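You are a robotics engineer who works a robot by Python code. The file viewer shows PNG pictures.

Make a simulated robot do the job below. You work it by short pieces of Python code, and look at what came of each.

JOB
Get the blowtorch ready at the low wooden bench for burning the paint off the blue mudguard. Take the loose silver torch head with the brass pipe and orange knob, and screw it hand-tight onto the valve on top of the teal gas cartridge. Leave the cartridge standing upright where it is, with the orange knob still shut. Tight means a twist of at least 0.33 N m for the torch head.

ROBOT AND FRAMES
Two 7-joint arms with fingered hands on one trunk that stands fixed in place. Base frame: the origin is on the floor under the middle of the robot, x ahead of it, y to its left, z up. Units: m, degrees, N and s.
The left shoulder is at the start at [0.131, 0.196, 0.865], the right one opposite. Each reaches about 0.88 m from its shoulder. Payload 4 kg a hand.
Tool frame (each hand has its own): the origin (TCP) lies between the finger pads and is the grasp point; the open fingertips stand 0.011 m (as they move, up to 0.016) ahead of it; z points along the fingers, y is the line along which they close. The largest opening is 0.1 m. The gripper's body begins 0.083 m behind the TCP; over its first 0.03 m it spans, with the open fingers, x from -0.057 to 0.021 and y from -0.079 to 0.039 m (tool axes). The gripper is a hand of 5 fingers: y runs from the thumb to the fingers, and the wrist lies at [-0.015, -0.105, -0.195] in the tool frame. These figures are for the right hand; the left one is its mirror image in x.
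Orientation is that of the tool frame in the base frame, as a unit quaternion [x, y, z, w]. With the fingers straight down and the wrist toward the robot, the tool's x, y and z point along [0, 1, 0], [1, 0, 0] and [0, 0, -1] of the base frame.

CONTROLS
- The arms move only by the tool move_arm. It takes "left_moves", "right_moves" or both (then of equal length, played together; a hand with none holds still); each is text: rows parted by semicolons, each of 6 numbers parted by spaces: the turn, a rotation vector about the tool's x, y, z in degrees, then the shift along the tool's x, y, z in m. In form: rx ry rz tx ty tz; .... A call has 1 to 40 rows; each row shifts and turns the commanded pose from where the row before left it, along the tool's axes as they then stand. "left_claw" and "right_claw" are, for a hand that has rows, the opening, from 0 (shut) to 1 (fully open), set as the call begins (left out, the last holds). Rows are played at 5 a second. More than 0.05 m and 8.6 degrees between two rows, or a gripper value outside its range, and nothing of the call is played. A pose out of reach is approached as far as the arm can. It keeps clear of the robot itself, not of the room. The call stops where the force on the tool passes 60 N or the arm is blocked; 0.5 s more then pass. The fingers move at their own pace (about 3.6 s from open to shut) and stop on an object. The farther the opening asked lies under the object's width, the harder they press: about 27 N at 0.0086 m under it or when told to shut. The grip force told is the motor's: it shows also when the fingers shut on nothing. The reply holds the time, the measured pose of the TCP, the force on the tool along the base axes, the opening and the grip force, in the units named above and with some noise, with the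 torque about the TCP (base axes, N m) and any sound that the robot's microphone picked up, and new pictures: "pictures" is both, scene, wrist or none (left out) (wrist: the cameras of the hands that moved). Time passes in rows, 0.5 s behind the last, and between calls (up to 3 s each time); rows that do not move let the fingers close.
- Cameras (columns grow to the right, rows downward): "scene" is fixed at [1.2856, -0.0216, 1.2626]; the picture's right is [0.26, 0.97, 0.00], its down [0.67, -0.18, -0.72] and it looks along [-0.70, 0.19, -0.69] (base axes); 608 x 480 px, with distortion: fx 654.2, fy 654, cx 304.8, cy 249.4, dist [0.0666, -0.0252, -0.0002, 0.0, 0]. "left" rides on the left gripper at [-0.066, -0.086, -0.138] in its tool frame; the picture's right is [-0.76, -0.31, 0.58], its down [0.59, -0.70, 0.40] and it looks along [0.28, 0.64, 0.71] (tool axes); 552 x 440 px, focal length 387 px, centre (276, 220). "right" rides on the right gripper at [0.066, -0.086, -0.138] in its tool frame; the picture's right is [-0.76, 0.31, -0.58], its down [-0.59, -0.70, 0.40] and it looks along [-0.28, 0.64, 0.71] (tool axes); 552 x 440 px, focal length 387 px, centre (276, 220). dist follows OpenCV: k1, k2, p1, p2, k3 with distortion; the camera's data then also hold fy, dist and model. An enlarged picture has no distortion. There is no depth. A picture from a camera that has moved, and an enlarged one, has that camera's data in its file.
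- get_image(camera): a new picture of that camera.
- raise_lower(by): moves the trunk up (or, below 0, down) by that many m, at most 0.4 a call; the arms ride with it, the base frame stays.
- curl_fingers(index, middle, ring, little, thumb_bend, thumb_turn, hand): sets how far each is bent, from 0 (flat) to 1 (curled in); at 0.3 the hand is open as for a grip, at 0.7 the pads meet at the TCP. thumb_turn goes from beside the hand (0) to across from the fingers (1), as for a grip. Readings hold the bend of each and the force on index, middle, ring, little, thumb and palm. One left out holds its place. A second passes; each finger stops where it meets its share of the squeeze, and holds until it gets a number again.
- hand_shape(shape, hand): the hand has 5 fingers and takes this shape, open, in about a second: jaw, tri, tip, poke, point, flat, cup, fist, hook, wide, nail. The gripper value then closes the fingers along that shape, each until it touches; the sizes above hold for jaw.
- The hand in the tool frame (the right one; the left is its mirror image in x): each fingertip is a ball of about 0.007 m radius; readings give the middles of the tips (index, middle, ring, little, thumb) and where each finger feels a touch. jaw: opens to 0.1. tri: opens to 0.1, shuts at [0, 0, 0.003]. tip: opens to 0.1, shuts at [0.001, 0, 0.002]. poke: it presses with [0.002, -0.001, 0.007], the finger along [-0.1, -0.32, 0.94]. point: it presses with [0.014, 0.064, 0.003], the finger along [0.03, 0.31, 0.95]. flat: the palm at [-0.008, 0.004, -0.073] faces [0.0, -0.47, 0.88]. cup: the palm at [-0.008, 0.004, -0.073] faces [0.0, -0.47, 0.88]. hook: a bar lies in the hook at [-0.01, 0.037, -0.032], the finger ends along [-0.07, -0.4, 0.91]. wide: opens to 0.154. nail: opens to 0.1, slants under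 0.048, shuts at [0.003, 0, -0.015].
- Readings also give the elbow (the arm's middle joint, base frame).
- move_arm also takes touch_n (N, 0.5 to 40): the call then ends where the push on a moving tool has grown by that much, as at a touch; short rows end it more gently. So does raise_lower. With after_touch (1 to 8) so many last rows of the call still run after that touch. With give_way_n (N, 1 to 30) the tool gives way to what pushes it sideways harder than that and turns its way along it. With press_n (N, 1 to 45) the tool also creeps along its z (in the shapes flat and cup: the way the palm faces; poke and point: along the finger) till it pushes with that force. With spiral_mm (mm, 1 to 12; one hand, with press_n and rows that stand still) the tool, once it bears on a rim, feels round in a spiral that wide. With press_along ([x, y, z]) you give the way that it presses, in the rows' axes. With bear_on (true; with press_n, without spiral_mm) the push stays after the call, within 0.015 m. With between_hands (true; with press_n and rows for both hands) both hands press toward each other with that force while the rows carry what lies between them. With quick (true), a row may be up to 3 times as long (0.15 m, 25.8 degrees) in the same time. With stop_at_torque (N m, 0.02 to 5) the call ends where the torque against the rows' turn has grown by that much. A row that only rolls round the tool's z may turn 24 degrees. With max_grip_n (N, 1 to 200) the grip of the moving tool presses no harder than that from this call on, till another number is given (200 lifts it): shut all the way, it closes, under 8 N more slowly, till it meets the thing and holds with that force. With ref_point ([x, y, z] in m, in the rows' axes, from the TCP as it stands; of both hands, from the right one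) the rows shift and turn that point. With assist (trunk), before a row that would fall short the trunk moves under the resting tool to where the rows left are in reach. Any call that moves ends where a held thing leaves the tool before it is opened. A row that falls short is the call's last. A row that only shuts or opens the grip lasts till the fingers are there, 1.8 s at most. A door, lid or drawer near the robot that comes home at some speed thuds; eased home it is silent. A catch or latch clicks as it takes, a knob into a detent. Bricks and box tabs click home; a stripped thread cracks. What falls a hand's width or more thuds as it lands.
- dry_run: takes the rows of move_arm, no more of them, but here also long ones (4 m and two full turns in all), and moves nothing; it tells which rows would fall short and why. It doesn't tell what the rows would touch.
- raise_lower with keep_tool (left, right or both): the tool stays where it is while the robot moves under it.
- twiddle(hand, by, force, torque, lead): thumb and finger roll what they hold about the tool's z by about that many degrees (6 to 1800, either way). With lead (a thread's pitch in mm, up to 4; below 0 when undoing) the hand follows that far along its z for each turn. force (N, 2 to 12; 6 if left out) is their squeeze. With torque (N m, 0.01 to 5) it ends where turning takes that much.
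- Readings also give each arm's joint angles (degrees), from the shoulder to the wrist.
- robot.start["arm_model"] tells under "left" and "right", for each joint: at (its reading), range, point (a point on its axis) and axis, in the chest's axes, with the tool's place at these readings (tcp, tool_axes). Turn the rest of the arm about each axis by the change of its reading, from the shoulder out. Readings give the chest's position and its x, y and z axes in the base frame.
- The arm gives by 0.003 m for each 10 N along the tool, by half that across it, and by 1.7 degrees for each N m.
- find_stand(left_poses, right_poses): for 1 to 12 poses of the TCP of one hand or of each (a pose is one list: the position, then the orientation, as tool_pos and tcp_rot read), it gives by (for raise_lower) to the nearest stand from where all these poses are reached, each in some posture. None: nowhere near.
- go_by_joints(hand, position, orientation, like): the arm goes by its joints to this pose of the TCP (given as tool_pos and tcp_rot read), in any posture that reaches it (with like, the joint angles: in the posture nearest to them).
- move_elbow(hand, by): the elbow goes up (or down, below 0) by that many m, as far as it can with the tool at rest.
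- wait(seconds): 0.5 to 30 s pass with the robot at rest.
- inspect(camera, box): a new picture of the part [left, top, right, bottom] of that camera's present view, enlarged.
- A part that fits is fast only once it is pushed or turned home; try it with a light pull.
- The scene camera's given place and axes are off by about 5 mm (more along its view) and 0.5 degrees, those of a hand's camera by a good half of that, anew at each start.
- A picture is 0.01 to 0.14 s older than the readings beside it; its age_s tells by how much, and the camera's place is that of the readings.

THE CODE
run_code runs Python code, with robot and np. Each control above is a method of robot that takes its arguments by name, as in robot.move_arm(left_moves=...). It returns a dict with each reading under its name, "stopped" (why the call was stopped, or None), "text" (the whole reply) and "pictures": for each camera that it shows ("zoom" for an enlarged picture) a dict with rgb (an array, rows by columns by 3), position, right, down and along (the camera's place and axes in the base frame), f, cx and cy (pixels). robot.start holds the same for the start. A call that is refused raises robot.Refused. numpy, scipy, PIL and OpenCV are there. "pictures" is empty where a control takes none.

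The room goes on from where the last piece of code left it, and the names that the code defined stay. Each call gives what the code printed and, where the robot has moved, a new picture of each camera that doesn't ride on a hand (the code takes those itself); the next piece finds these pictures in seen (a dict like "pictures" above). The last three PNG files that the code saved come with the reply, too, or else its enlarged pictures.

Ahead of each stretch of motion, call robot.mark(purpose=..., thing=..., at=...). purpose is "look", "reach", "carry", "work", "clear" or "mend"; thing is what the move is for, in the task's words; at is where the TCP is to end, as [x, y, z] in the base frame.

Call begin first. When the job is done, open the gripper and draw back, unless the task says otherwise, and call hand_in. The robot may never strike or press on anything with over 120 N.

Request:
begin()

```text
The code runs in /workdir/runs/start0.
time: 0.0
left_tool_pos: [0.4878, 0.3917, 0.6561]
left_tcp_rot: [0.707, 0.707, 0.001, 0.0]
left_force: [0.0, 0.0, -0.2]
left_torque: [-0.01, 0.0, 0.0]
left_opening: 0.0999
left_grip_force: 0.0
left_shape: jaw
left_bend: [0.3, 0.3, 0.3, 0.3, 0.3, 0.98]
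left_finger forces: [0.0, 0.1, 0.1, 0.1, 0.0, 0.0]
left_fingertips: [[-0.0057, 0.0553, 0.0006], [0.0117, 0.0573, 0.0038], [0.0284, 0.0582, -0.0001], [0.0426, 0.0533, -0.0217], [-0.0002, -0.0587, 0.003]]
left_joint angles: [15.9, 51.5, 29.5, 131.6, 56.7, -93.8, 17.0]
left_elbow: [0.1374, 0.4732, 0.6583]
right_tool_pos: [0.625, -0.0176, 0.5794]
right_tcp_rot: [0.707, 0.707, 0.0, 0.0]
right_force: [0.0, -0.8, 0.2]
right_torque: [-0.02, 0.03, 0.0]
right_opening: 0.0996
right_grip_force: 0.0
right_shape: jaw
right_bend: [0.3, 0.3, 0.3, 0.3, 0.3, 0.98]
right_finger forces: [0.0, 0.0, 0.0, 0.1, 0.1, 0.1]
right_fingertips: [[0.0066, 0.0554, 0.0001], [-0.0114, 0.0572, 0.0036], [-0.0277, 0.0572, 0.0001], [-0.0432, 0.053, -0.0215], [0.0001, -0.0576, 0.0033]]
right_joint angles: [82.2, 27.0, -70.1, 109.8, -149.2, 91.9, -109.5]
right_elbow: [0.4157, -0.3268, 0.7171]
trunk travel left (down, up): [-0.069, 0.677]
chest position: [0.1128, -0.0003, 0.8722]
chest axes: [[0.9265, 0.0, -0.3763], [0.0, 1.0, -0.0001], [0.3763, 0.0001, 0.9265]]
at 0 s; pictures: scene
```

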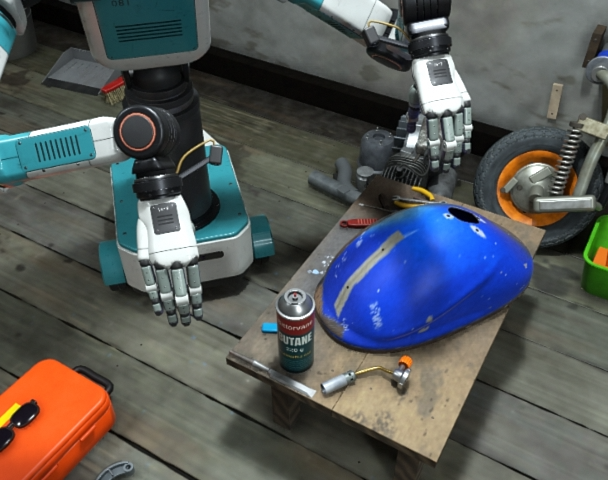

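```python
import numpy as np, cv2, json
from PIL import Image
print({k:v for k,v in robot.start.items() if k not in ('pictures','text')})
def save(p,name): Image.fromarray(p['rgb']).save(name)
z1=robot.inspect(camera='scene',box=[300,330,440,430]); 
print({k:(v if k!='rgb' else v.shape) for k,v in z1['pictures']['zoom'].items()})
save(z1['pictures']['zoom'],'z1.png')
z2=robot.inspect(camera='scene',box=[240,270,360,390]); save(z2['pictures']['zoom'],'z2.png')
r=robot.get_image(camera='right'); save(r['pictures']['right'],'r0.png')
print({k:(v if k!='rgb' else v.shape) for k,v in r['pictures']['right'].items()})
```

```text
{'stopped': None, 'time': 0.0, 'left_tool_pos': [0.4878, 0.3917, 0.6561], 'left_tcp_rot': [0.707, 0.707, 0.001, 0.0], 'left_force': [0.0, 0.0, -0.2], 'left_torque': [-0.01, 0.0, 0.0], 'left_opening': 0.0999, 'left_grip_force': 0.0, 'left_shape': 'jaw', 'left_bend': [0.3, 0.3, 0.3, 0.3, 0.3, 0.98], 'left_finger forces': [0.0, 0.1, 0.1, 0.1, 0.0, 0.0], 'left_fingertips': [[-0.0057, 0.0553, 0.0006], [0.0117, 0.0573, 0.0038], [0.0284, 0.0582, -0.0001], [0.0426, 0.0533, -0.0217], [-0.0002, -0.0587, 0.003]], 'left_joint angles': [15.9, 51.5, 29.5, 131.6, 56.7, -93.8, 17.0], 'left_elbow': [0.1374, 0.4732, 0.6583], 'right_tool_pos': [0.625, -0.0176, 0.5794], 'right_tcp_rot': [0.707, 0.707, 0.0, 0.0], 'right_force': [0.0, -0.8, 0.2], 'right_torque': [-0.02, 0.03, 0.0], 'right_opening': 0.0996, 'right_grip_force': 0.0, 'right_shape': 'jaw', 'right_bend': [0.3, 0.3, 0.3, 0.3, 0.3, 0.98], 'right_finger forces': [0.0, 0.0, 0.0, 0.1, 0.1, 0.1], 'right_fingertips': [[0.0066, 0.0554, 0.0001], [-0.0114, 0.0572, 0.0036], [-0.0277, 0.0572, 0.0001], [-0.0432, 0.053, -0.0215], [0.0001, -0.0576, 0.0033]], 'right_joint angles': [82.2, 27.0, -70.1, 109.8, -149.2, 91.9, -109.5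], 'right_elbow': [0.4157, -0.3268, 0.7171], 'trunk travel left (down, up)': [-0.069, 0.677], 'chest position': [0.1128, -0.0003, 0.8722], 'chest axes': [[0.9265, 0.0, -0.3763], [0.0, 1.0, -0.0001], [0.3763, 0.0001, 0.9265]], 'arm_model': {'left': {'at': [15.93, 51.51, 29.46, 131.64, 56.68, -93.84, 16.98], 'range': [[-66.0, 170.0], [-23.0, 147.0], [-147.0, 147.0], [2.0, 144.0], [-164.0, 164.0], [-115.0, 115.0], [-172.0, 172.0]], 'point': [[0.0195, 0.1251, 0.0002], [0.0195, 0.1961, 0.0002], [0.0371, 0.2767, -0.0614], [0.1004, 0.4741, -0.1866], [0.163, 0.4685, -0.1014], [0.2562, 0.4058, 0.0824], [0.3034, 0.4057, 0.0541]], 'axis': [[0.0, -1.0, -0.0001], [0.9614, 0.0, 0.275], [-0.1711, -0.7828, 0.5983], [0.6603, -0.5418, -0.52], [-0.4328, 0.2913, -0.8531], [-0.1502, -0.9564, -0.2504], [-0.8579, 0.0002, 0.5138]], 'slides': [False, False, False, False, False, False, False], 'tcp': [0.427, 0.3907, -0.0587], 'tool_axes': [[0.0001, 1.0, -0.0002], [0.9266, 0.0, 0.376], [0.376, -0.0002, -0.9266]]}, 'right': {'at': [82.21, 27.0, -70.08, 109.77, -149.21, 91.95, -109.53], 'range': [[-66.0, 170.0], [-23.0, 147.0], [-147.0, 147.0], [2.0, 144.0], [-164.0, 164.0], [-115.0, 115.0], [-172.0, 172.0]], 'point': [[0.0195, -0.1253, 0.0002], [0.0195, -0.1963, 0.0002], [0.1104, -0.243, -0.0122], [0.3367, -0.3266, -0.0326], [0.3813, -0.2355, -0.0023], [0.412, -0.0326, 0.0632], [0.4592, -0.0326, 0.035]], 'axis': [[0.0, -1.0, -0.0001], [-0.135, 0.0001, -0.9908], [0.8829, -0.4539, -0.1203], [-0.0263, -0.3037, 0.9524], [0.1426, 0.9418, 0.3043], [-0.4839, 0.3345, -0.8086], [0.8581, -0.0001, -0.5135]], 'slides': [False, False, False, False, False, False, False], 'tcp': [0.5828, -0.0176, -0.0778], 'tool_axes': [[0.0001, 1.0, 0.0001], [0.9265, -0.0002, 0.3762], [0.3762, 0.0, -0.9265]]}}}
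{'position': array([ 1.2856, -0.0216,  1.2626]), 'right': array([0.2606, 0.9654, 0.    ]), 'down': array([ 0.6658, -0.1797, -0.7242]), 'along': array([-0.6991,  0.1888, -0.6896]), 'f': 2851.3, 'cx': 20.8, 'cy': -326.9, 'age_s': 0.075, 'rgb': (480, 608, 3)}
{'position': array([0.539 , 0.0482, 0.7178]), 'right': array([ 0.3063, -0.7571,  0.577 ]), 'down': array([-0.7041, -0.5881, -0.398 ]), 'along': array([ 0.6407, -0.2844, -0.7131]), 'f': 387.1, 'cx': 276.0, 'cy': 220.0, 'age_s': 0.03, 'rgb': (440, 552, 3)}
at 0 s; pictures: z1.png, z2.png, r0.png
```

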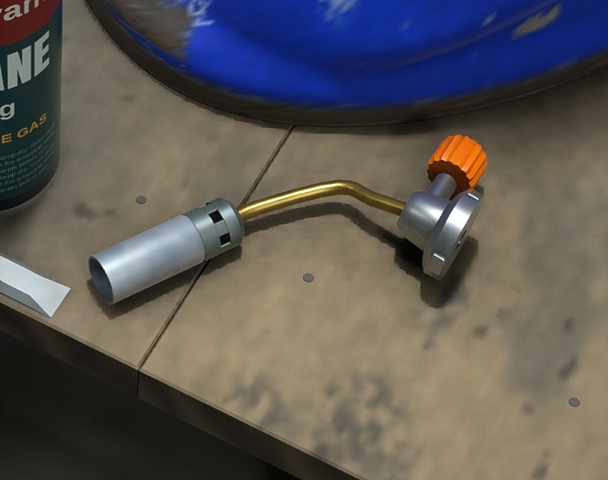

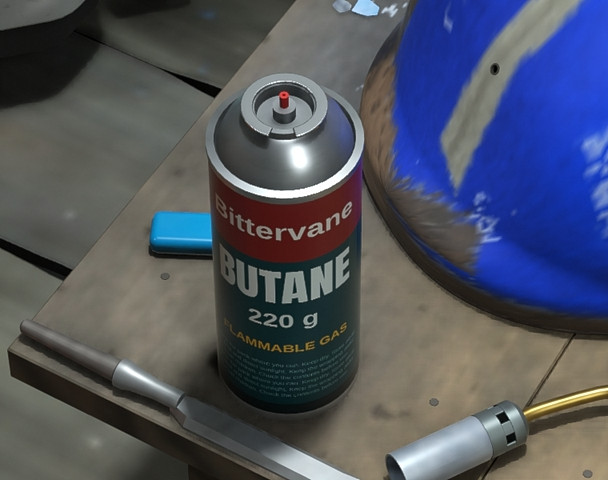

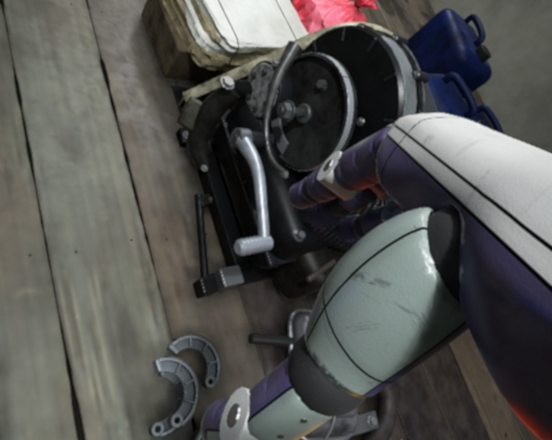

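```python
l=robot.get_image(camera='left'); save(l['pictures']['left'],'l0.png'); L0=l['pictures']['left']
print({k:(v if k!='rgb' else v.shape) for k,v in L0.items()})
z3=robot.inspect(camera='scene',box=[370,340,440,410]); save(z3['pictures']['zoom'],'z3.png')
z4=robot.inspect(camera='scene',box=[200,150,560,480]); save(z4['pictures']['zoom'],'z4.png')
print({k:(v if k!='rgb' else v.shape) for k,v in robot.start['pictures']['scene'].items()})
```

```text
{'position': array([0.4014, 0.3232, 0.7945]), 'right': array([-0.3064, -0.7569, -0.5773]), 'down': array([-0.7038,  0.5884, -0.3979]), 'along': array([ 0.6409,  0.2844, -0.713 ]), 'f': 387.1, 'cx': 276.0, 'cy': 220.0, 'age_s': 0.022, 'rgb': (440, 552, 3)}
{'position': array([ 1.2856, -0.0216,  1.2626]), 'right': array([0.2606, 0.9654, 0.    ]), 'down': array([ 0.6658, -0.1797, -0.7242]), 'along': array([-0.6991,  0.1888, -0.6896]), 'f': 654.2, 'cx': 304.8, 'cy': 249.4, 'fy': 654.0, 'dist': array([ 0.0666, -0.0252, -0.0002,  0.    ,  0.    ]), 'model': 'radial', 'age_s': 0.075, 'rgb': (480, 608, 3)}
at 0 s; pictures: l0.png, z3.png, z4.png
```

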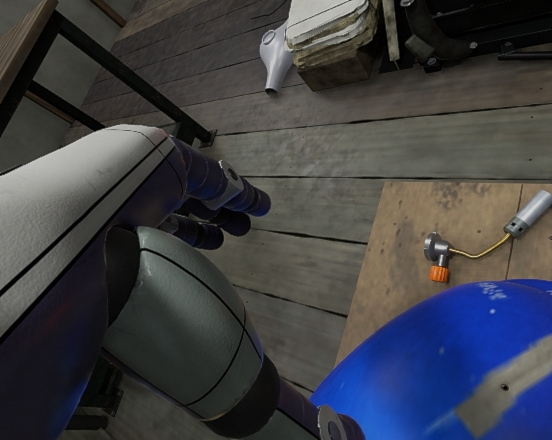

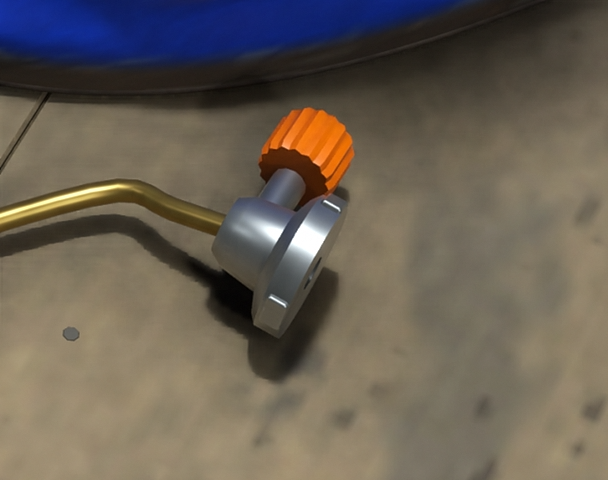

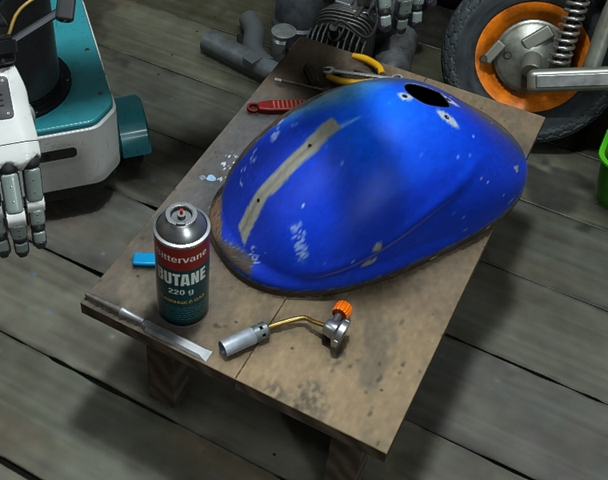

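```python
zl=robot.inspect(camera='left',box=[412,180,552,292]); ZL=zl['pictures']['zoom']; save(ZL,'zl.png')
zl2=robot.inspect(camera='left',box=[410,220,490,290]); ZL2=zl2['pictures']['zoom']; save(ZL2,'zl2.png')
z5=robot.inspect(camera='scene',box=[266,278,326,326]); Z5=z5['pictures']['zoom']; save(Z5,'z5.png')
Z1,Z2,Z3,Z4=[z['pictures']['zoom'] for z in (z1,z2,z3,z4)]
S0=robot.start['pictures']['scene']
for P in (ZL,ZL2,Z5): print({k:(v if k!='rgb' else v.shape) for k,v in P.items()})
```

```text
{'position': array([0.4014, 0.3232, 0.7945]), 'right': array([-0.3064, -0.7569, -0.5773]), 'down': array([-0.7038,  0.5884, -0.3979]), 'along': array([ 0.6409,  0.2844, -0.713 ]), 'f': 1520.9, 'cx': -532.3, 'cy': 157.1, 'age_s': 0.022, 'rgb': (440, 552, 3)}
{'position': array([0.4014, 0.3232, 0.7945]), 'right': array([-0.3064, -0.7569, -0.5773]), 'down': array([-0.7038,  0.5884, -0.3979]), 'along': array([ 0.6409,  0.2844, -0.713 ]), 'f': 2433.4, 'cx': -817.7, 'cy': -0.0, 'age_s': 0.022, 'rgb': (440, 552, 3)}
{'position': array([ 1.2856, -0.0216,  1.2626]), 'right': array([0.2606, 0.9654, 0.    ]), 'down': array([ 0.6658, -0.1797, -0.7242]), 'along': array([-0.6991,  0.1888, -0.6896]), 'f': 6547.7, 'cx': 391.9, 'cy': -285.9, 'age_s': 0.075, 'rgb': (480, 608, 3)}
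at 0 s; pictures: zl.png, zl2.png, z5.png
```

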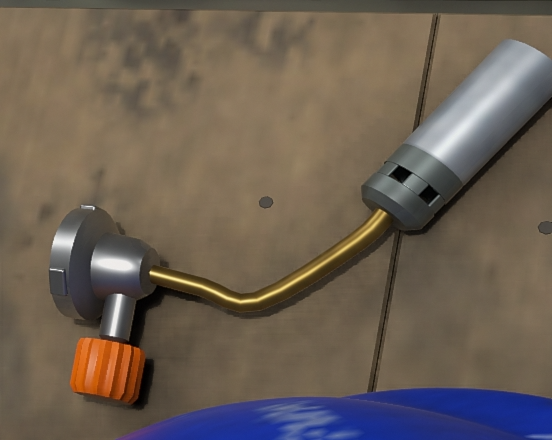

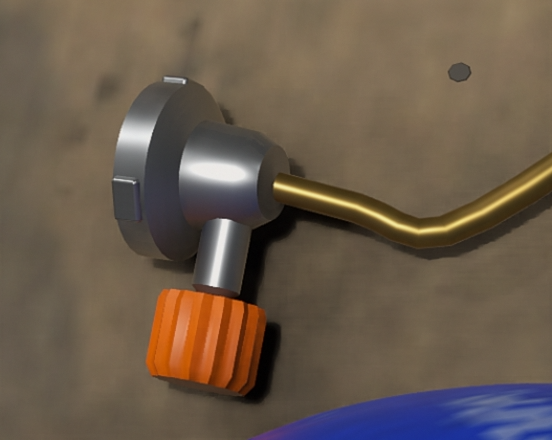

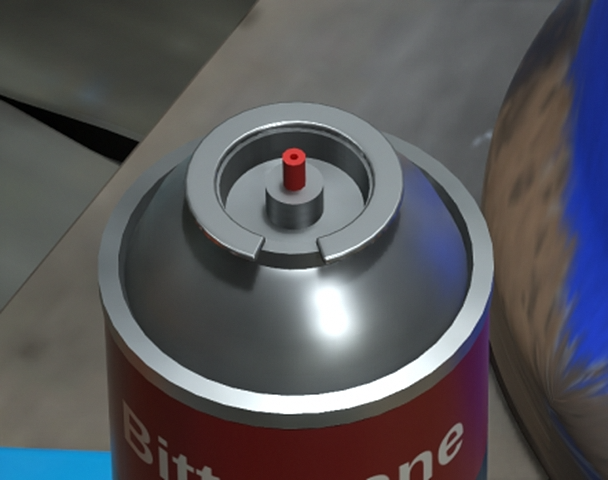

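```python
def ray(P,u,v):
    if 'dist' in P:
        K=np.array([[P['f'],0,P['cx']],[0,P['fy'],P['cy']],[0,0,1]])
        x,y=cv2.undistortPoints(np.array([[[u,v]]],float),K,np.array(P['dist']))[0,0]
    else:
        x,y=(u-P['cx'])/P['f'],(v-P['cy'])/P['f']
    d=np.array(P['along'])+x*np.array(P['right'])+y*np.array(P['down'])
    return np.array(P['position']),d/np.linalg.norm(d)
def tri(*obs):
    A=np.zeros((3,3));b=np.zeros(3);R=[]
    for P,u,v in obs:
        o,d=ray(P,u,v);M=np.eye(3)-np.outer(d,d);A+=M;b+=M@o;R.append((o,M))
    x=np.linalg.solve(A,b)
    return x,[round(float(np.linalg.norm(M@(x-o))),4) for o,M in R]
def onz(P,u,v,z):
    o,d=ray(P,u,v);return o+d*(z-o[2])/d[2]
def proj(P,X):
    X=np.atleast_2d(X)-P['position']
    Rm=np.array([P['right'],P['down'],P['along']]).T
    c=np.linalg.solve(Rm,X.T).T
    x=c[:,0]/c[:,2];y=c[:,1]/c[:,2]
    if 'dist' in P:
        k1,k2,p1,p2,k3=P['dist'];r2=x*x+y*y;s=1+k1*r2+k2*r2*r2
        x,y=x*s+2*p1*x*y+p2*(r2+2*x*x),y*s+p1*(r2+2*y*y)+2*p2*x*y
    return np.c_[P['f']*x+P['cx'],P.get('fy',P['f'])*y+P['cy']]
np.set_printoptions(precision=4,suppress=True,linewidth=150)
print('nail1',tri((Z1,308,278),(ZL,265.5,202)))
print('nail2',tri((Z1,141,200),(ZL,546,227)))
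print('seam',tri((Z1,139,369),(ZL,437,14)))
print('corner',tri((Z4,387,455),(L0,384,182)))
print('bend',tri((Z1,345,187),(ZL,245,303)))
print('pipe-burner',tri((Z1,240,213),(ZL,384,216)))
print('pipe-body',tri((Z3,224,226),(ZL2,277,185)))
print('knob centre',tri((Z3,307,155),(ZL2,206,340)))
```

```text
nail1 (array([0.646 , 0.2745, 0.249 ]), [0.002, 0.002])
nail2 (array([0.5893, 0.2178, 0.2494]), [0.0024, 0.0024])
seam (array([0.6697, 0.1928, 0.2492]), [0.0021, 0.0021])
corner (array([0.8112, 0.3338, 0.2469]), [0.0005, 0.0005])
bend (array([0.6144, 0.3015, 0.2615]), [0.0019, 0.0019])
pipe-burner (array([0.615 , 0.2526, 0.2618]), [0.0033, 0.0033])
pipe-body (array([0.6374, 0.3192, 0.2695]), [0.002, 0.002])
knob centre (array([0.6186, 0.3505, 0.2653]), [0.0022, 0.0022])
at 0 s; pictures: none, as the robot has not moved
```

```python
from scipy.optimize import least_squares
from scipy.spatial.transform import Rotation as Rot
z6=robot.inspect(camera='scene',box=[266,334,326,382]); Z6=z6['pictures']['zoom']
def big(P,name,s=2,pts=None,lines=None,crop=None,gamma=1.0):
    im=P['rgb']
    if gamma!=1: im=(255*(im/255.)**gamma).astype(np.uint8)
    im=cv2.resize(im,None,fx=s,fy=s,interpolation=cv2.INTER_CUBIC).copy()
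    for Ln in (lines or []):
        q=(proj(P,Ln)+.5)*s-.5
        cv2.polylines(im,[np.round(q*16).astype(np.int32)],False,(0,255,0),1,cv2.LINE_AA,4)
    for X in (pts if pts is not None else []):
        q=(proj(P,X)[0]+.5)*s-.5; cv2.circle(im,tuple(np.round(q).astype(int)),3,(255,0,255),-1)
    if crop: im=im[int(crop[1]*s):int(crop[3]*s),int(crop[0]*s):int(crop[2]*s)]
    Image.fromarray(im).save(name)
def circ(c,r,ax=(0,0,1),n=72):
    ax=np.array(ax,float);ax/=np.linalg.norm(ax)
    a=np.cross(ax,[1,0,0] if abs(ax[0])<.9 else [0,1,0]);a/=np.linalg.norm(a);b=np.cross(ax,a)
    t=np.linspace(0,2*np.pi,n+1)
    return np.array(c)+r*(np.outer(np.cos(t),a)+np.outer(np.sin(t),b))
big(Z6,'z6.png',2,gamma=.6); big(Z5,'z5b.png',2)
```

```text
at 0 s; pictures: z6.png, z5b.png
```

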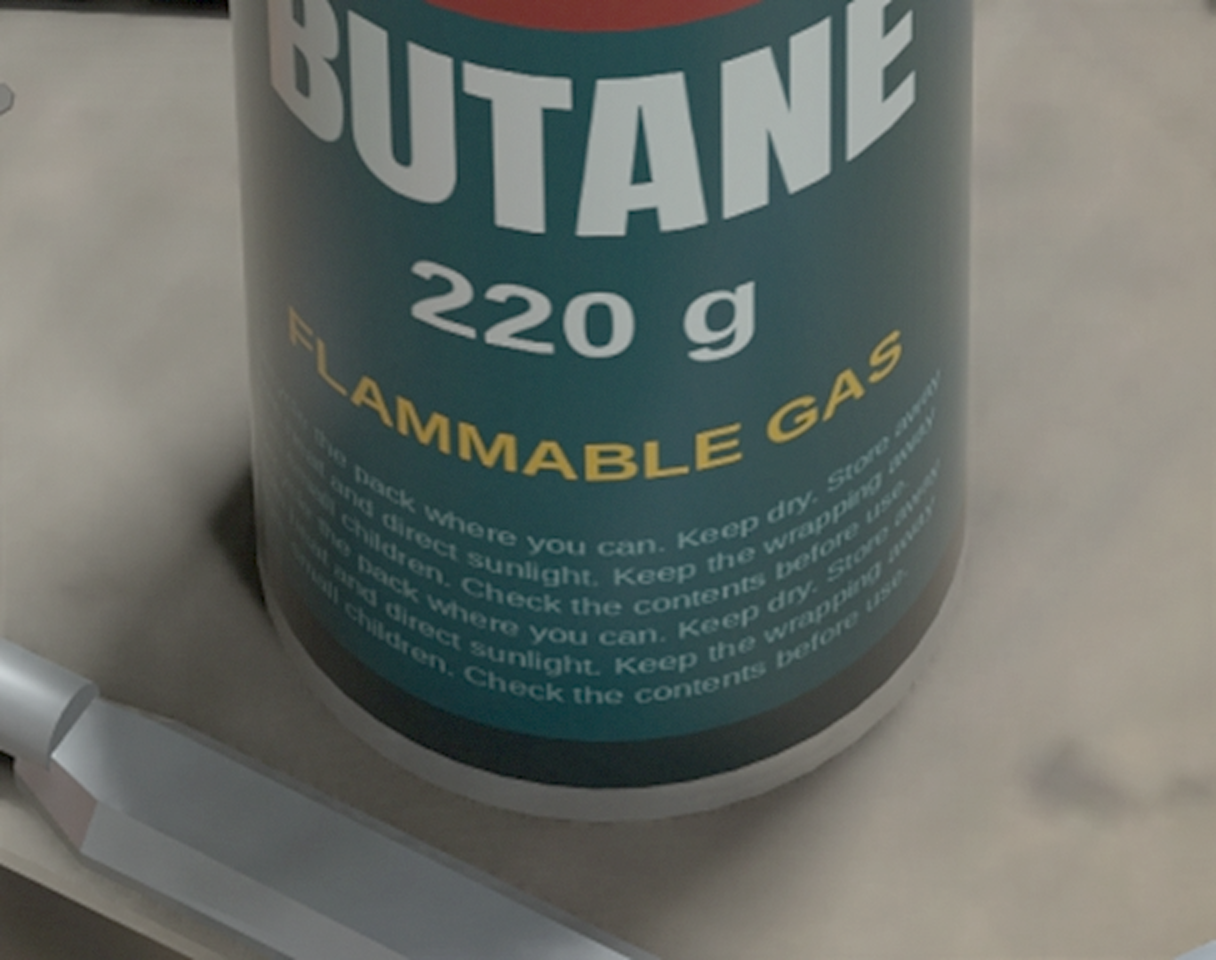

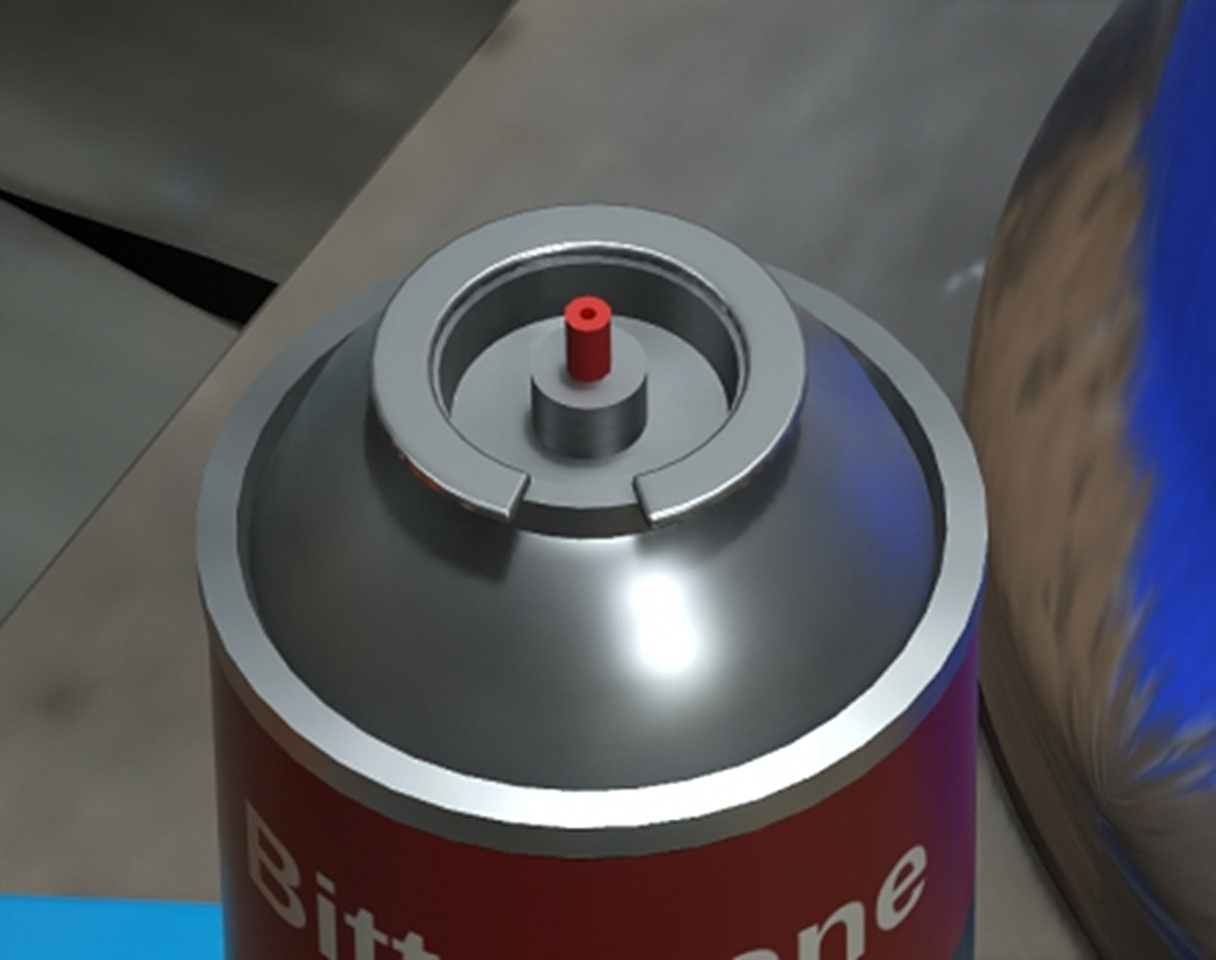

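```python
ZB=0.249
def fitc(P,pts,z,s=2):
    X=np.array([onz(P,(u+.5)/s-.5,(v+.5)/s-.5,z)[:2] for u,v in pts])
    r=least_squares(lambda p:np.linalg.norm(X-p[:2],axis=1)-p[2],[*X.mean(0),.03]);return r.x,np.abs(r.fun).max()
bot=[(270,620),(330,715),(400,768),(500,808),(610,822),(720,808),(820,768),(900,705),(955,610)]
print('bottom',fitc(Z6,bot,ZB))
rim=[(196,535),(208,610),(260,705),(345,773),(470,816),(590,828),(720,813),(850,760),(940,680),(987,550),(972,450),(900,343),(800,275),(300,330),(225,430)]
col=[(372,370),(395,445),(450,495),(720,497),(785,435),(806,365),(770,275),(690,222),(590,204),(490,222),(410,275)]
for z in np.arange(.39,.46,.01): print(round(z,3),fitc(Z5,rim,z),fitc(Z5,col,z),onz(Z5,293.7,156.5,z)[:2])
big(Z3,'z3b.png',2,gamma=.8);big(ZL2,'zl2b.png',2,gamma=.8)
```

```text
bottom (array([0.5494, 0.1603, 0.034 ]), np.float64(0.00015129448639581572))
0.39 (array([0.533 , 0.164 , 0.0353]), np.float64(0.00039579204661683437)) (array([0.5142, 0.1685, 0.0197]), np.float64(0.00021989373169063742)) [0.5081 0.17  ]
0.4 (array([0.5416, 0.1618, 0.0349]), np.float64(0.00039125626792931023)) (array([0.523 , 0.1663, 0.0194]), np.float64(0.0002173737486767316)) [0.517  0.1678]
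0.41 (array([0.5503, 0.1597, 0.0345]), np.float64(0.0003867204892349721)) (array([0.5319, 0.1641, 0.0192]), np.float64(0.00021485376567707826)) [0.5259 0.1656]
0.42 (array([0.5589, 0.1576, 0.0341]), np.float64(0.00038218471053356323)) (array([0.5407, 0.162 , 0.019 ]), np.float64(0.0002123337826773035)) [0.5349 0.1634]
0.43 (array([0.5675, 0.1555, 0.0337]), np.float64(0.0003776489318826279)) (array([0.5496, 0.1598, 0.0188]), np.float64(0.0002098137996663016)) [0.5438 0.1612]
0.44 (array([0.5761, 0.1533, 0.0333]), np.float64(0.0003731131532001761)) (array([0.5584, 0.1576, 0.0185]), np.float64(0.00020729381665926874)) [0.5527 0.159 ]
0.45 (array([0.5848, 0.1512, 0.0329]), np.float64(0.0003685773745113405)) (array([0.5672, 0.1554, 0.0183]), np.float64(0.00020477383365522656)) [0.5616 0.1568]
0.46 (array([0.5934, 0.1491, 0.0325]), np.float64(0.00036404159581209655)) (array([0.5761, 0.1533, 0.0181]), np.float64(0.00020225385064823187)) [0.5705 0.1546]
at 0 s; pictures: z3b.png, zl2b.png
```

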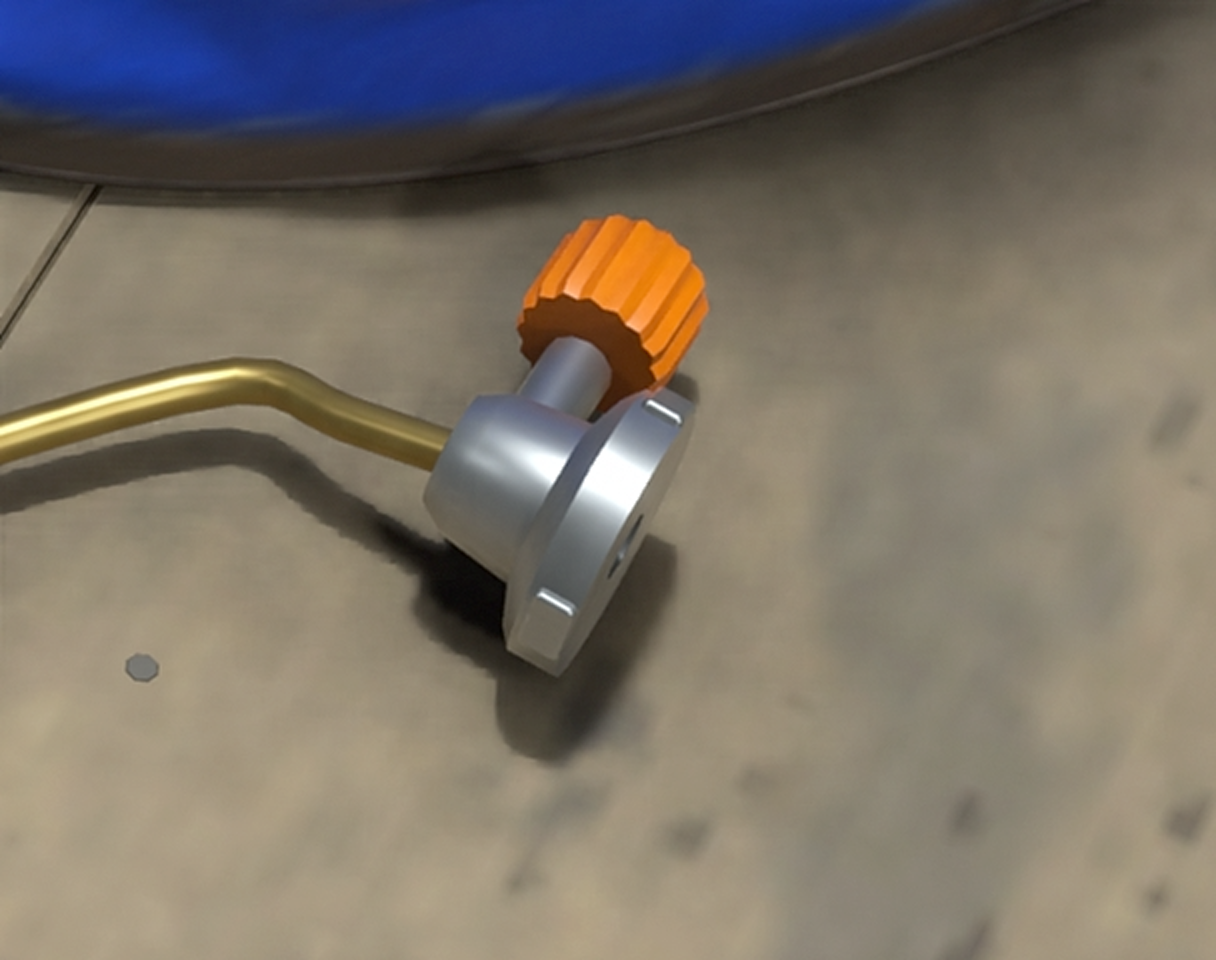

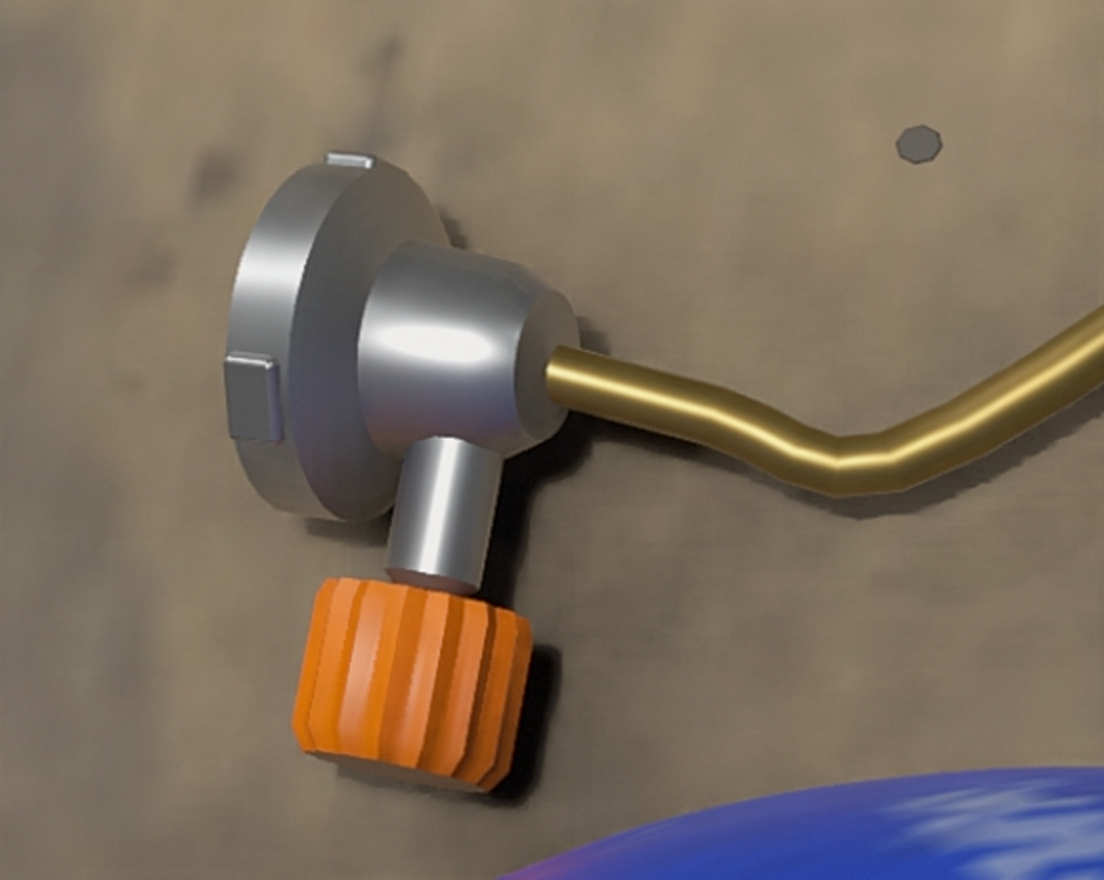

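```python
CAN=np.array([.5494,.1603])
print('tape hole',tri((Z2,494.5,69),(L0,504.5,387)))
for uv in [(210,215),(212,250),(240,280),(285,297),(330,298),(400,270),(470,235),(525,190),(225,175),(250,135)]:
    print(uv,onz(Z4,*uv,ZB))
print('bench',[onz(Z4,*uv,ZB) for uv in [(81,302),(387,455),(544,118),(298,39)]])
print('file',onz(Z4,88,297,ZB+.005),onz(Z4,208,356,ZB+.003),'blue',onz(Z4,134,258,ZB+.01),onz(Z4,155,258,ZB+.01))
za=robot.inspect(camera='scene',box=[90,90,290,330])['pictures']['zoom'];big(za,'za.png',2)
zb=robot.inspect(camera='scene',box=[330,0,510,180])['pictures']['zoom'];big(zb,'zb.png',2,gamma=.7)
Z7=robot.inspect(camera='scene',box=[314,355,384,410])['pictures']['zoom'];big(Z7,'z7.png',2,gamma=.8)
```

```text
tape hole (array([0.4542, 0.3262, 0.3119]), [0.034, 0.034])
(210, 215) [0.4029 0.2382 0.249 ]
(212, 250) [0.4661 0.2232 0.249 ]
(240, 280) [0.5261 0.2452 0.249 ]
(285, 297) [0.5686 0.2941 0.249 ]
(330, 298) [0.5855 0.3506 0.249 ]
(400, 270) [0.5661 0.4587 0.249 ]
(470, 235) [0.5339 0.5787 0.249 ]
(525, 190) [0.4756 0.6965 0.249 ]
(225, 175) [0.3317 0.2814 0.249 ]
(250, 135) [0.2581 0.3435 0.249 ]
bench [array([0.5066, 0.0335, 0.249 ]), array([0.8123, 0.3335, 0.249 ]), array([0.3417, 0.8044, 0.249 ]), array([0.0464, 0.4975, 0.249 ])]
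file [0.5049 0.0435 0.254 ] [0.6321 0.171  0.252 ] blue [0.4603 0.1152 0.259 ] [0.4677 0.1426 0.259 ]
at 0 s; pictures: za.png, zb.png, z7.png
```

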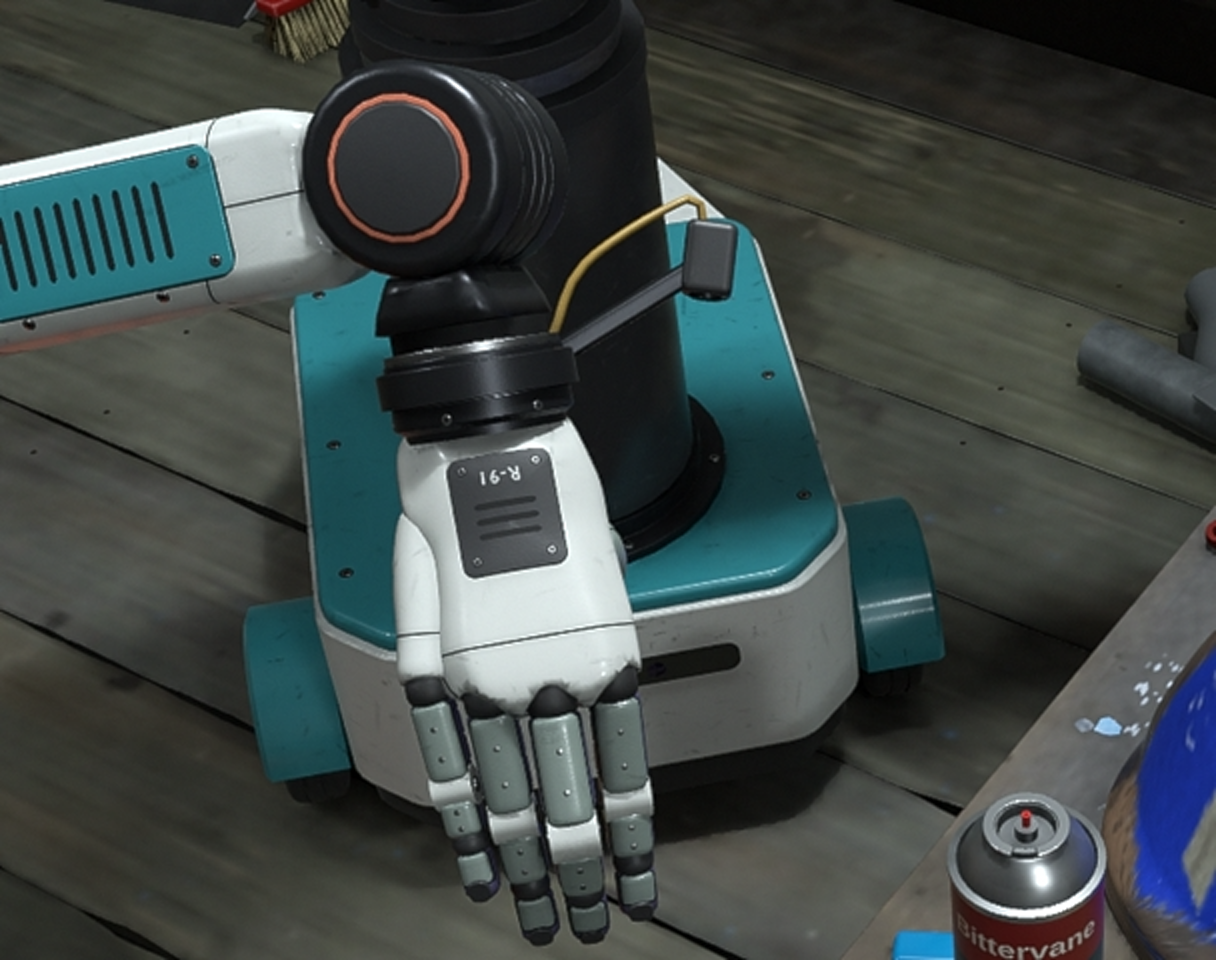

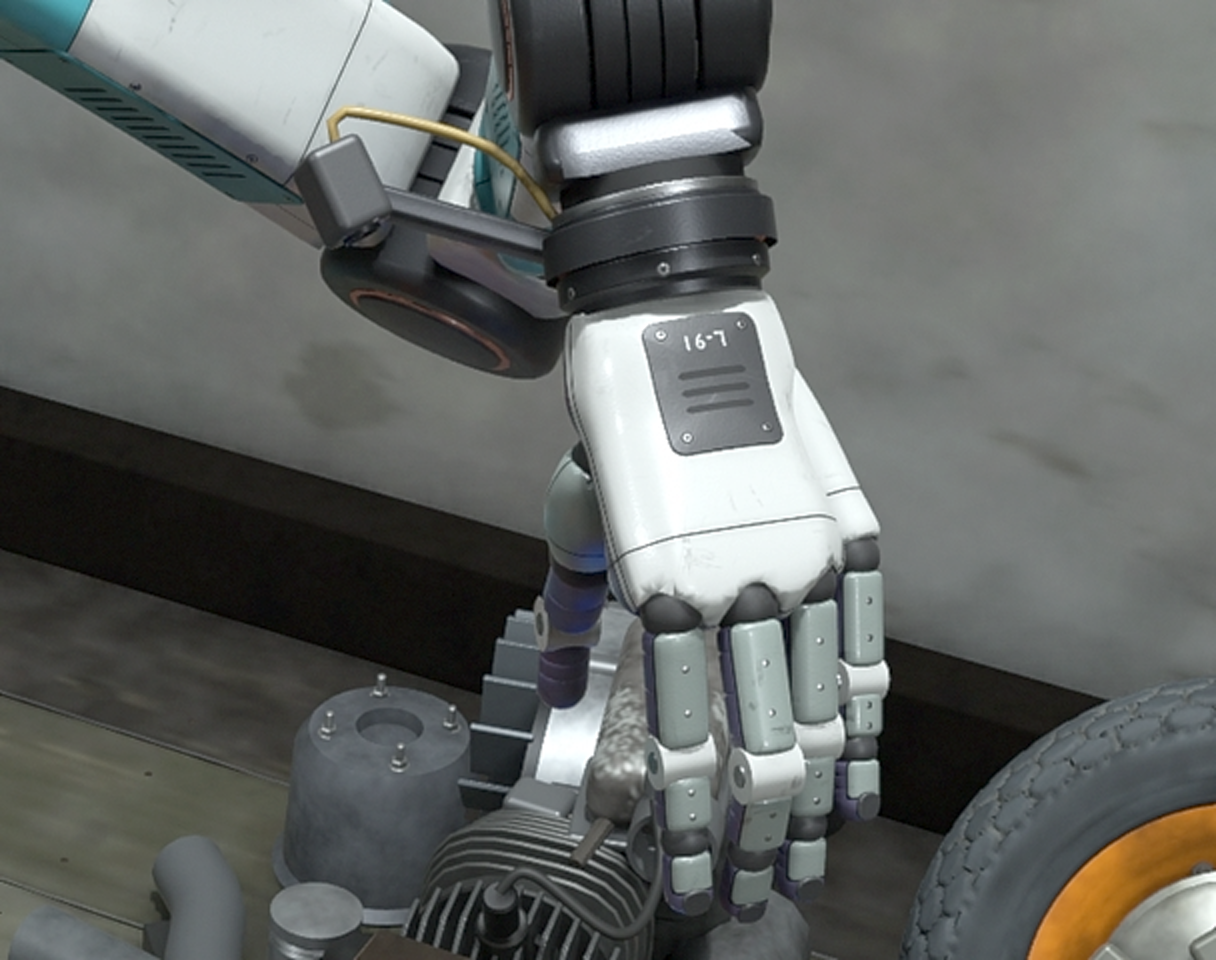

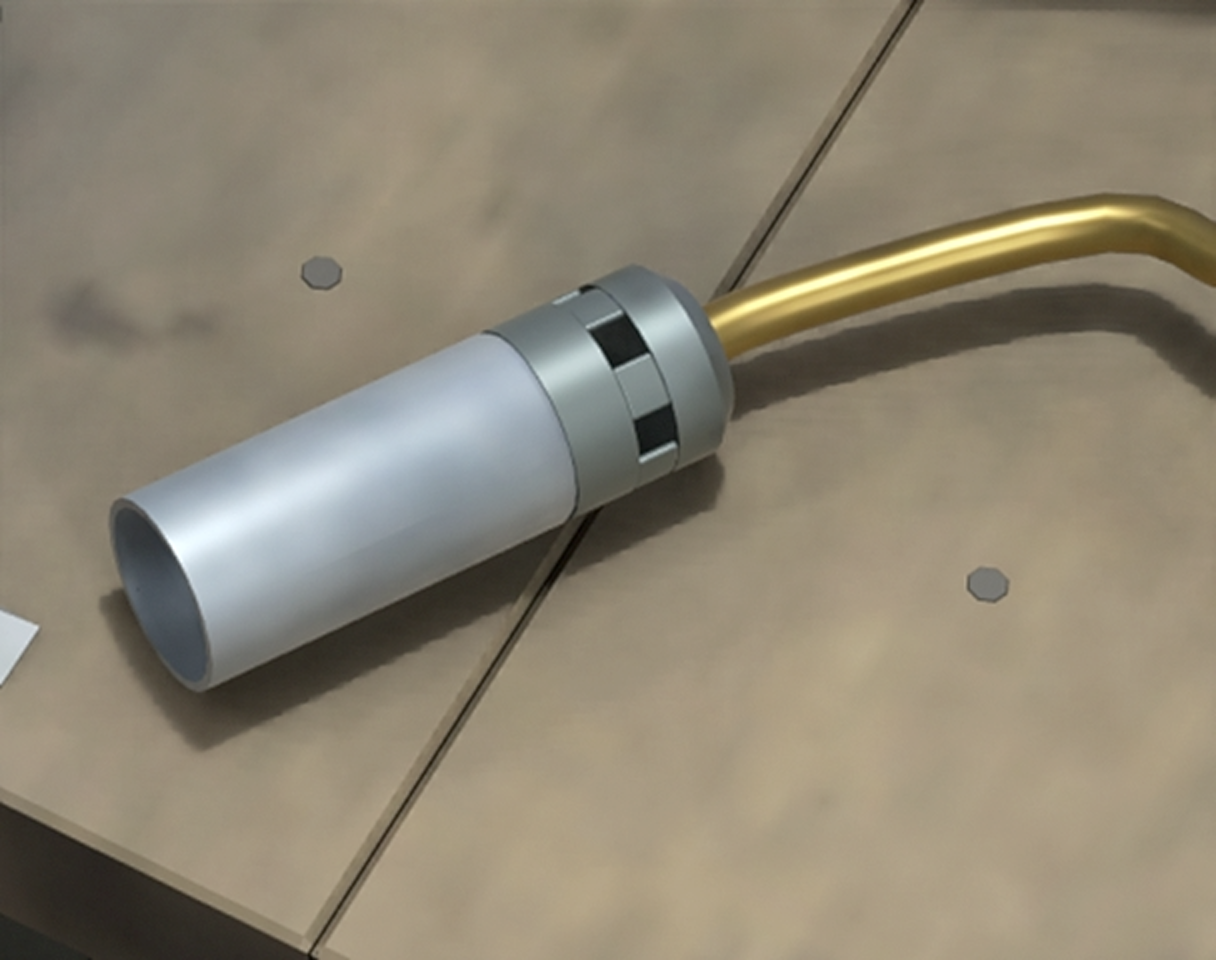

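```python
big(ZL,'zlb.png',2,gamma=.8)
def R2(P,pts,s=2): return [ray(P,(u+.5)/s-.5,(v+.5)/s-.5) for u,v in pts]
def d_circ(o,d,c,ax,r):
    X=circ(c,r,ax,360)-o; X=X-np.outer(X@d,d)
    A,B=X[:-1],X[1:]; t=np.clip(-(A*(B-A)).sum(1)/(((B-A)**2).sum(1)+1e-20),0,1)
    Q=A+t[:,None]*(B-A); n=np.linalg.norm(Q,axis=1); i=n.argmin()
    return n[i]*np.sign(np.cross(B[i]-A[i],Q[i])@d)
def d_line(o,d,c,ax):
    n=np.cross(d,ax);return abs((c-o)@n)/np.linalg.norm(n)
def d_pt(o,d,c):
    v=c-o;return v-d*(v@d)
obsS={'b0':R2(Z3,[(557,677),(695,408),(640,490),(600,560),(590,627),(668,482)]),
 'b1':R2(Z3,[(507,648),(520,600),(545,538),(580,472),(615,422),(650,391)]),
 'hole':R2(Z3,[(625,546)]),'t':R2(Z3,[(423,497),(478,396),(452,432)]),'n':R2(Z3,[(592,424),(560,468),(530,525),(507,580)]),
 'tip':R2(Z7,[(122,498),(110,525),(120,580),(155,650),(200,691),(215,668),(200,600),(165,530)]),
 'mid':R2(Z7,[(487,332),(520,360),(555,415),(575,470),(577,510)]),
 'bur':R2(Z7,[(200,461),(300,415),(440,352),(300,646),(400,599),(520,542)]),
 'pipe':R2(Z3,[(440,427),(400,412),(425,468),(385,454)]),
 'stem':R2(Z3,[(520,390),(545,352),(590,418),(608,385)])}
obsL={'b0':R2(ZL2,[(320,162),(290,180),(255,223),(233,290),(227,345),(235,450),(250,487),(275,509)]),
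 'b1':R2(ZL2,[(315,235),(297,300),(290,370),(295,450),(315,500),(350,521),(385,512),(410,175),(440,215)]),
 'n':R2(ZL2,[(410,243),(380,275),(362,330),(360,390),(372,440),(390,455)]),
 't':R2(ZL2,[(553,288),(528,315),(515,370),(522,425),(540,443),(565,420),(579,335),(570,303)]),
 'pipe':R2(ZL2,[(600,355),(680,378),(600,416),(680,437)]),
 'stem':R2(ZL2,[(402,470),(388,560),(501,470),(484,575)]),
 'bur':R2(ZL,[(420,127),(480,63),(480,165),(535,108)],1),'mid':R2(ZL,[(405,144),(435,156),(461,184)],1),'tip':R2(ZL,[(510,39),(530,46),(548,60)],1)}
names=['r0','h1','r2','h2','r3','h3','beta','tx','tz','rb','lm','rp','hk','rs']
g0=dict(r0=.023,h1=.008,r2=.0135,h2=.012,r3=.01,h3=.034,beta=.9,tx=.085,tz=.14,rb=.011,lm=.05,rp=.0035,hk=.022,rs=.006)
def resid(obs,Rm,p,g,off=np.zeros(3)):
    a=Rm[:,2];e=Rm[:,0];b=a*np.cos(g['beta'])+e*np.sin(g['beta']);tip=p+e*g['tx']+a*g['tz'];out=[]
    C={'b0':(p,a,g['r0']),'b1':(p+a*g['h1'],a,g['r0']),'n':(p+a*g['h2'],a,g['r2']),'t':(p+a*g['h3'],a,g['r3']),'tip':(tip,b,g['rb']),'mid':(tip-b*g['lm'],b,g['rb'])}
    for k,rs in obs.items():
        for o,d in rs:
            o=o+off
            if k in C: out.append(d_circ(o,d,*C[k]))
            elif k=='hole': out+=list(d_pt(o,d,p))
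            elif k=='bur': out.append(d_line(o,d,tip,b)-g['rb'])
            elif k=='pipe': out.append(d_line(o,d,p,a)-g['rp'])
            elif k=='stem': out.append(d_line(o,d,p+a*g['hk'],e)-g['rs'])
    return out
a0=np.array([-.65,-.72,-.2]);a0/=np.linalg.norm(a0);e0=np.array([.72,-.68,.15]);e0-=a0*(a0@e0);e0/=np.linalg.norm(e0)
R0=np.c_[e0,np.cross(a0,e0),a0]
nepi=np.cross(ray(Z1,308,278)[1],ray(ZL,265.5,202)[1]);nepi/=np.linalg.norm(nepi)
def f(x):
    Rm=Rot.from_rotvec(x[:3]).as_matrix()@R0;g=dict(zip(names,x[7:]))
    return np.array(resid(obsS,Rm,x[3:6],g,nepi*x[6]*.7)+resid(obsL,Rm,x[3:6],g,-nepi*x[6]*.3))*1000
best=None
for o0 in (-.004,.004):
    r=least_squares(f,np.r_[0,0,0,.657,.345,.273,o0,[g0[k] for k in names]],x_scale=np.r_[[.03]*3,[.001]*4,[.001]*6,.03,[.001]*7],loss='soft_l1',f_scale=.3,max_nfev=80)
    print(r.cost,r.x[6])
    if best is None or r.cost<best.cost: best=r
x=best.x;G=dict(zip(names,x[7:]));RT=Rot.from_rotvec(x[:3]).as_matrix()@R0;PT=x[3:6]
print({k:round(v,4) for k,v in G.items()},'\n',RT,PT,np.abs(best.fun).max())
bT=np.array([np.sin(G['beta']),0,np.cos(G['beta'])]);tipT=np.array([G['tx'],0,G['tz']])
print('burner dir',RT@bT,'tip',PT+RT@tipT)
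print('scratch',tri((Z4,298,240),(L0,493,293)))
```

```text
11.573295488715596 0.003980667223095519
11.527442571249429 0.004077963058731491
{'r0': np.float64(0.0203), 'h1': np.float64(0.0075), 'r2': np.float64(0.0129), 'h2': np.float64(0.0116), 'r3': np.float64(0.0099), 'h3': np.float64(0.0265), 'beta': np.float64(1.0844), 'tx': np.float64(0.0961), 'tz': np.float64(0.1184), 'rb': np.float64(0.0109), 'lm': np.float64(0.0436), 'rp': np.float64(0.0031), 'hk': np.float64(0.0201), 'rs': np.float64(0.0047)} 
 [[ 0.6557  0.0606 -0.7526]
 [-0.75   -0.0621 -0.6585]
 [-0.0867  0.9962  0.0047]] [0.6578 0.3369 0.2677] 2.9201613348914663
burner dir [ 0.2279 -0.9708 -0.0744] tip [0.6317 0.1869 0.2599]
scratch (array([0.543 , 0.3129, 0.329 ]), [0.0019, 0.0019])
at 0 s; pictures: zlb.png
```

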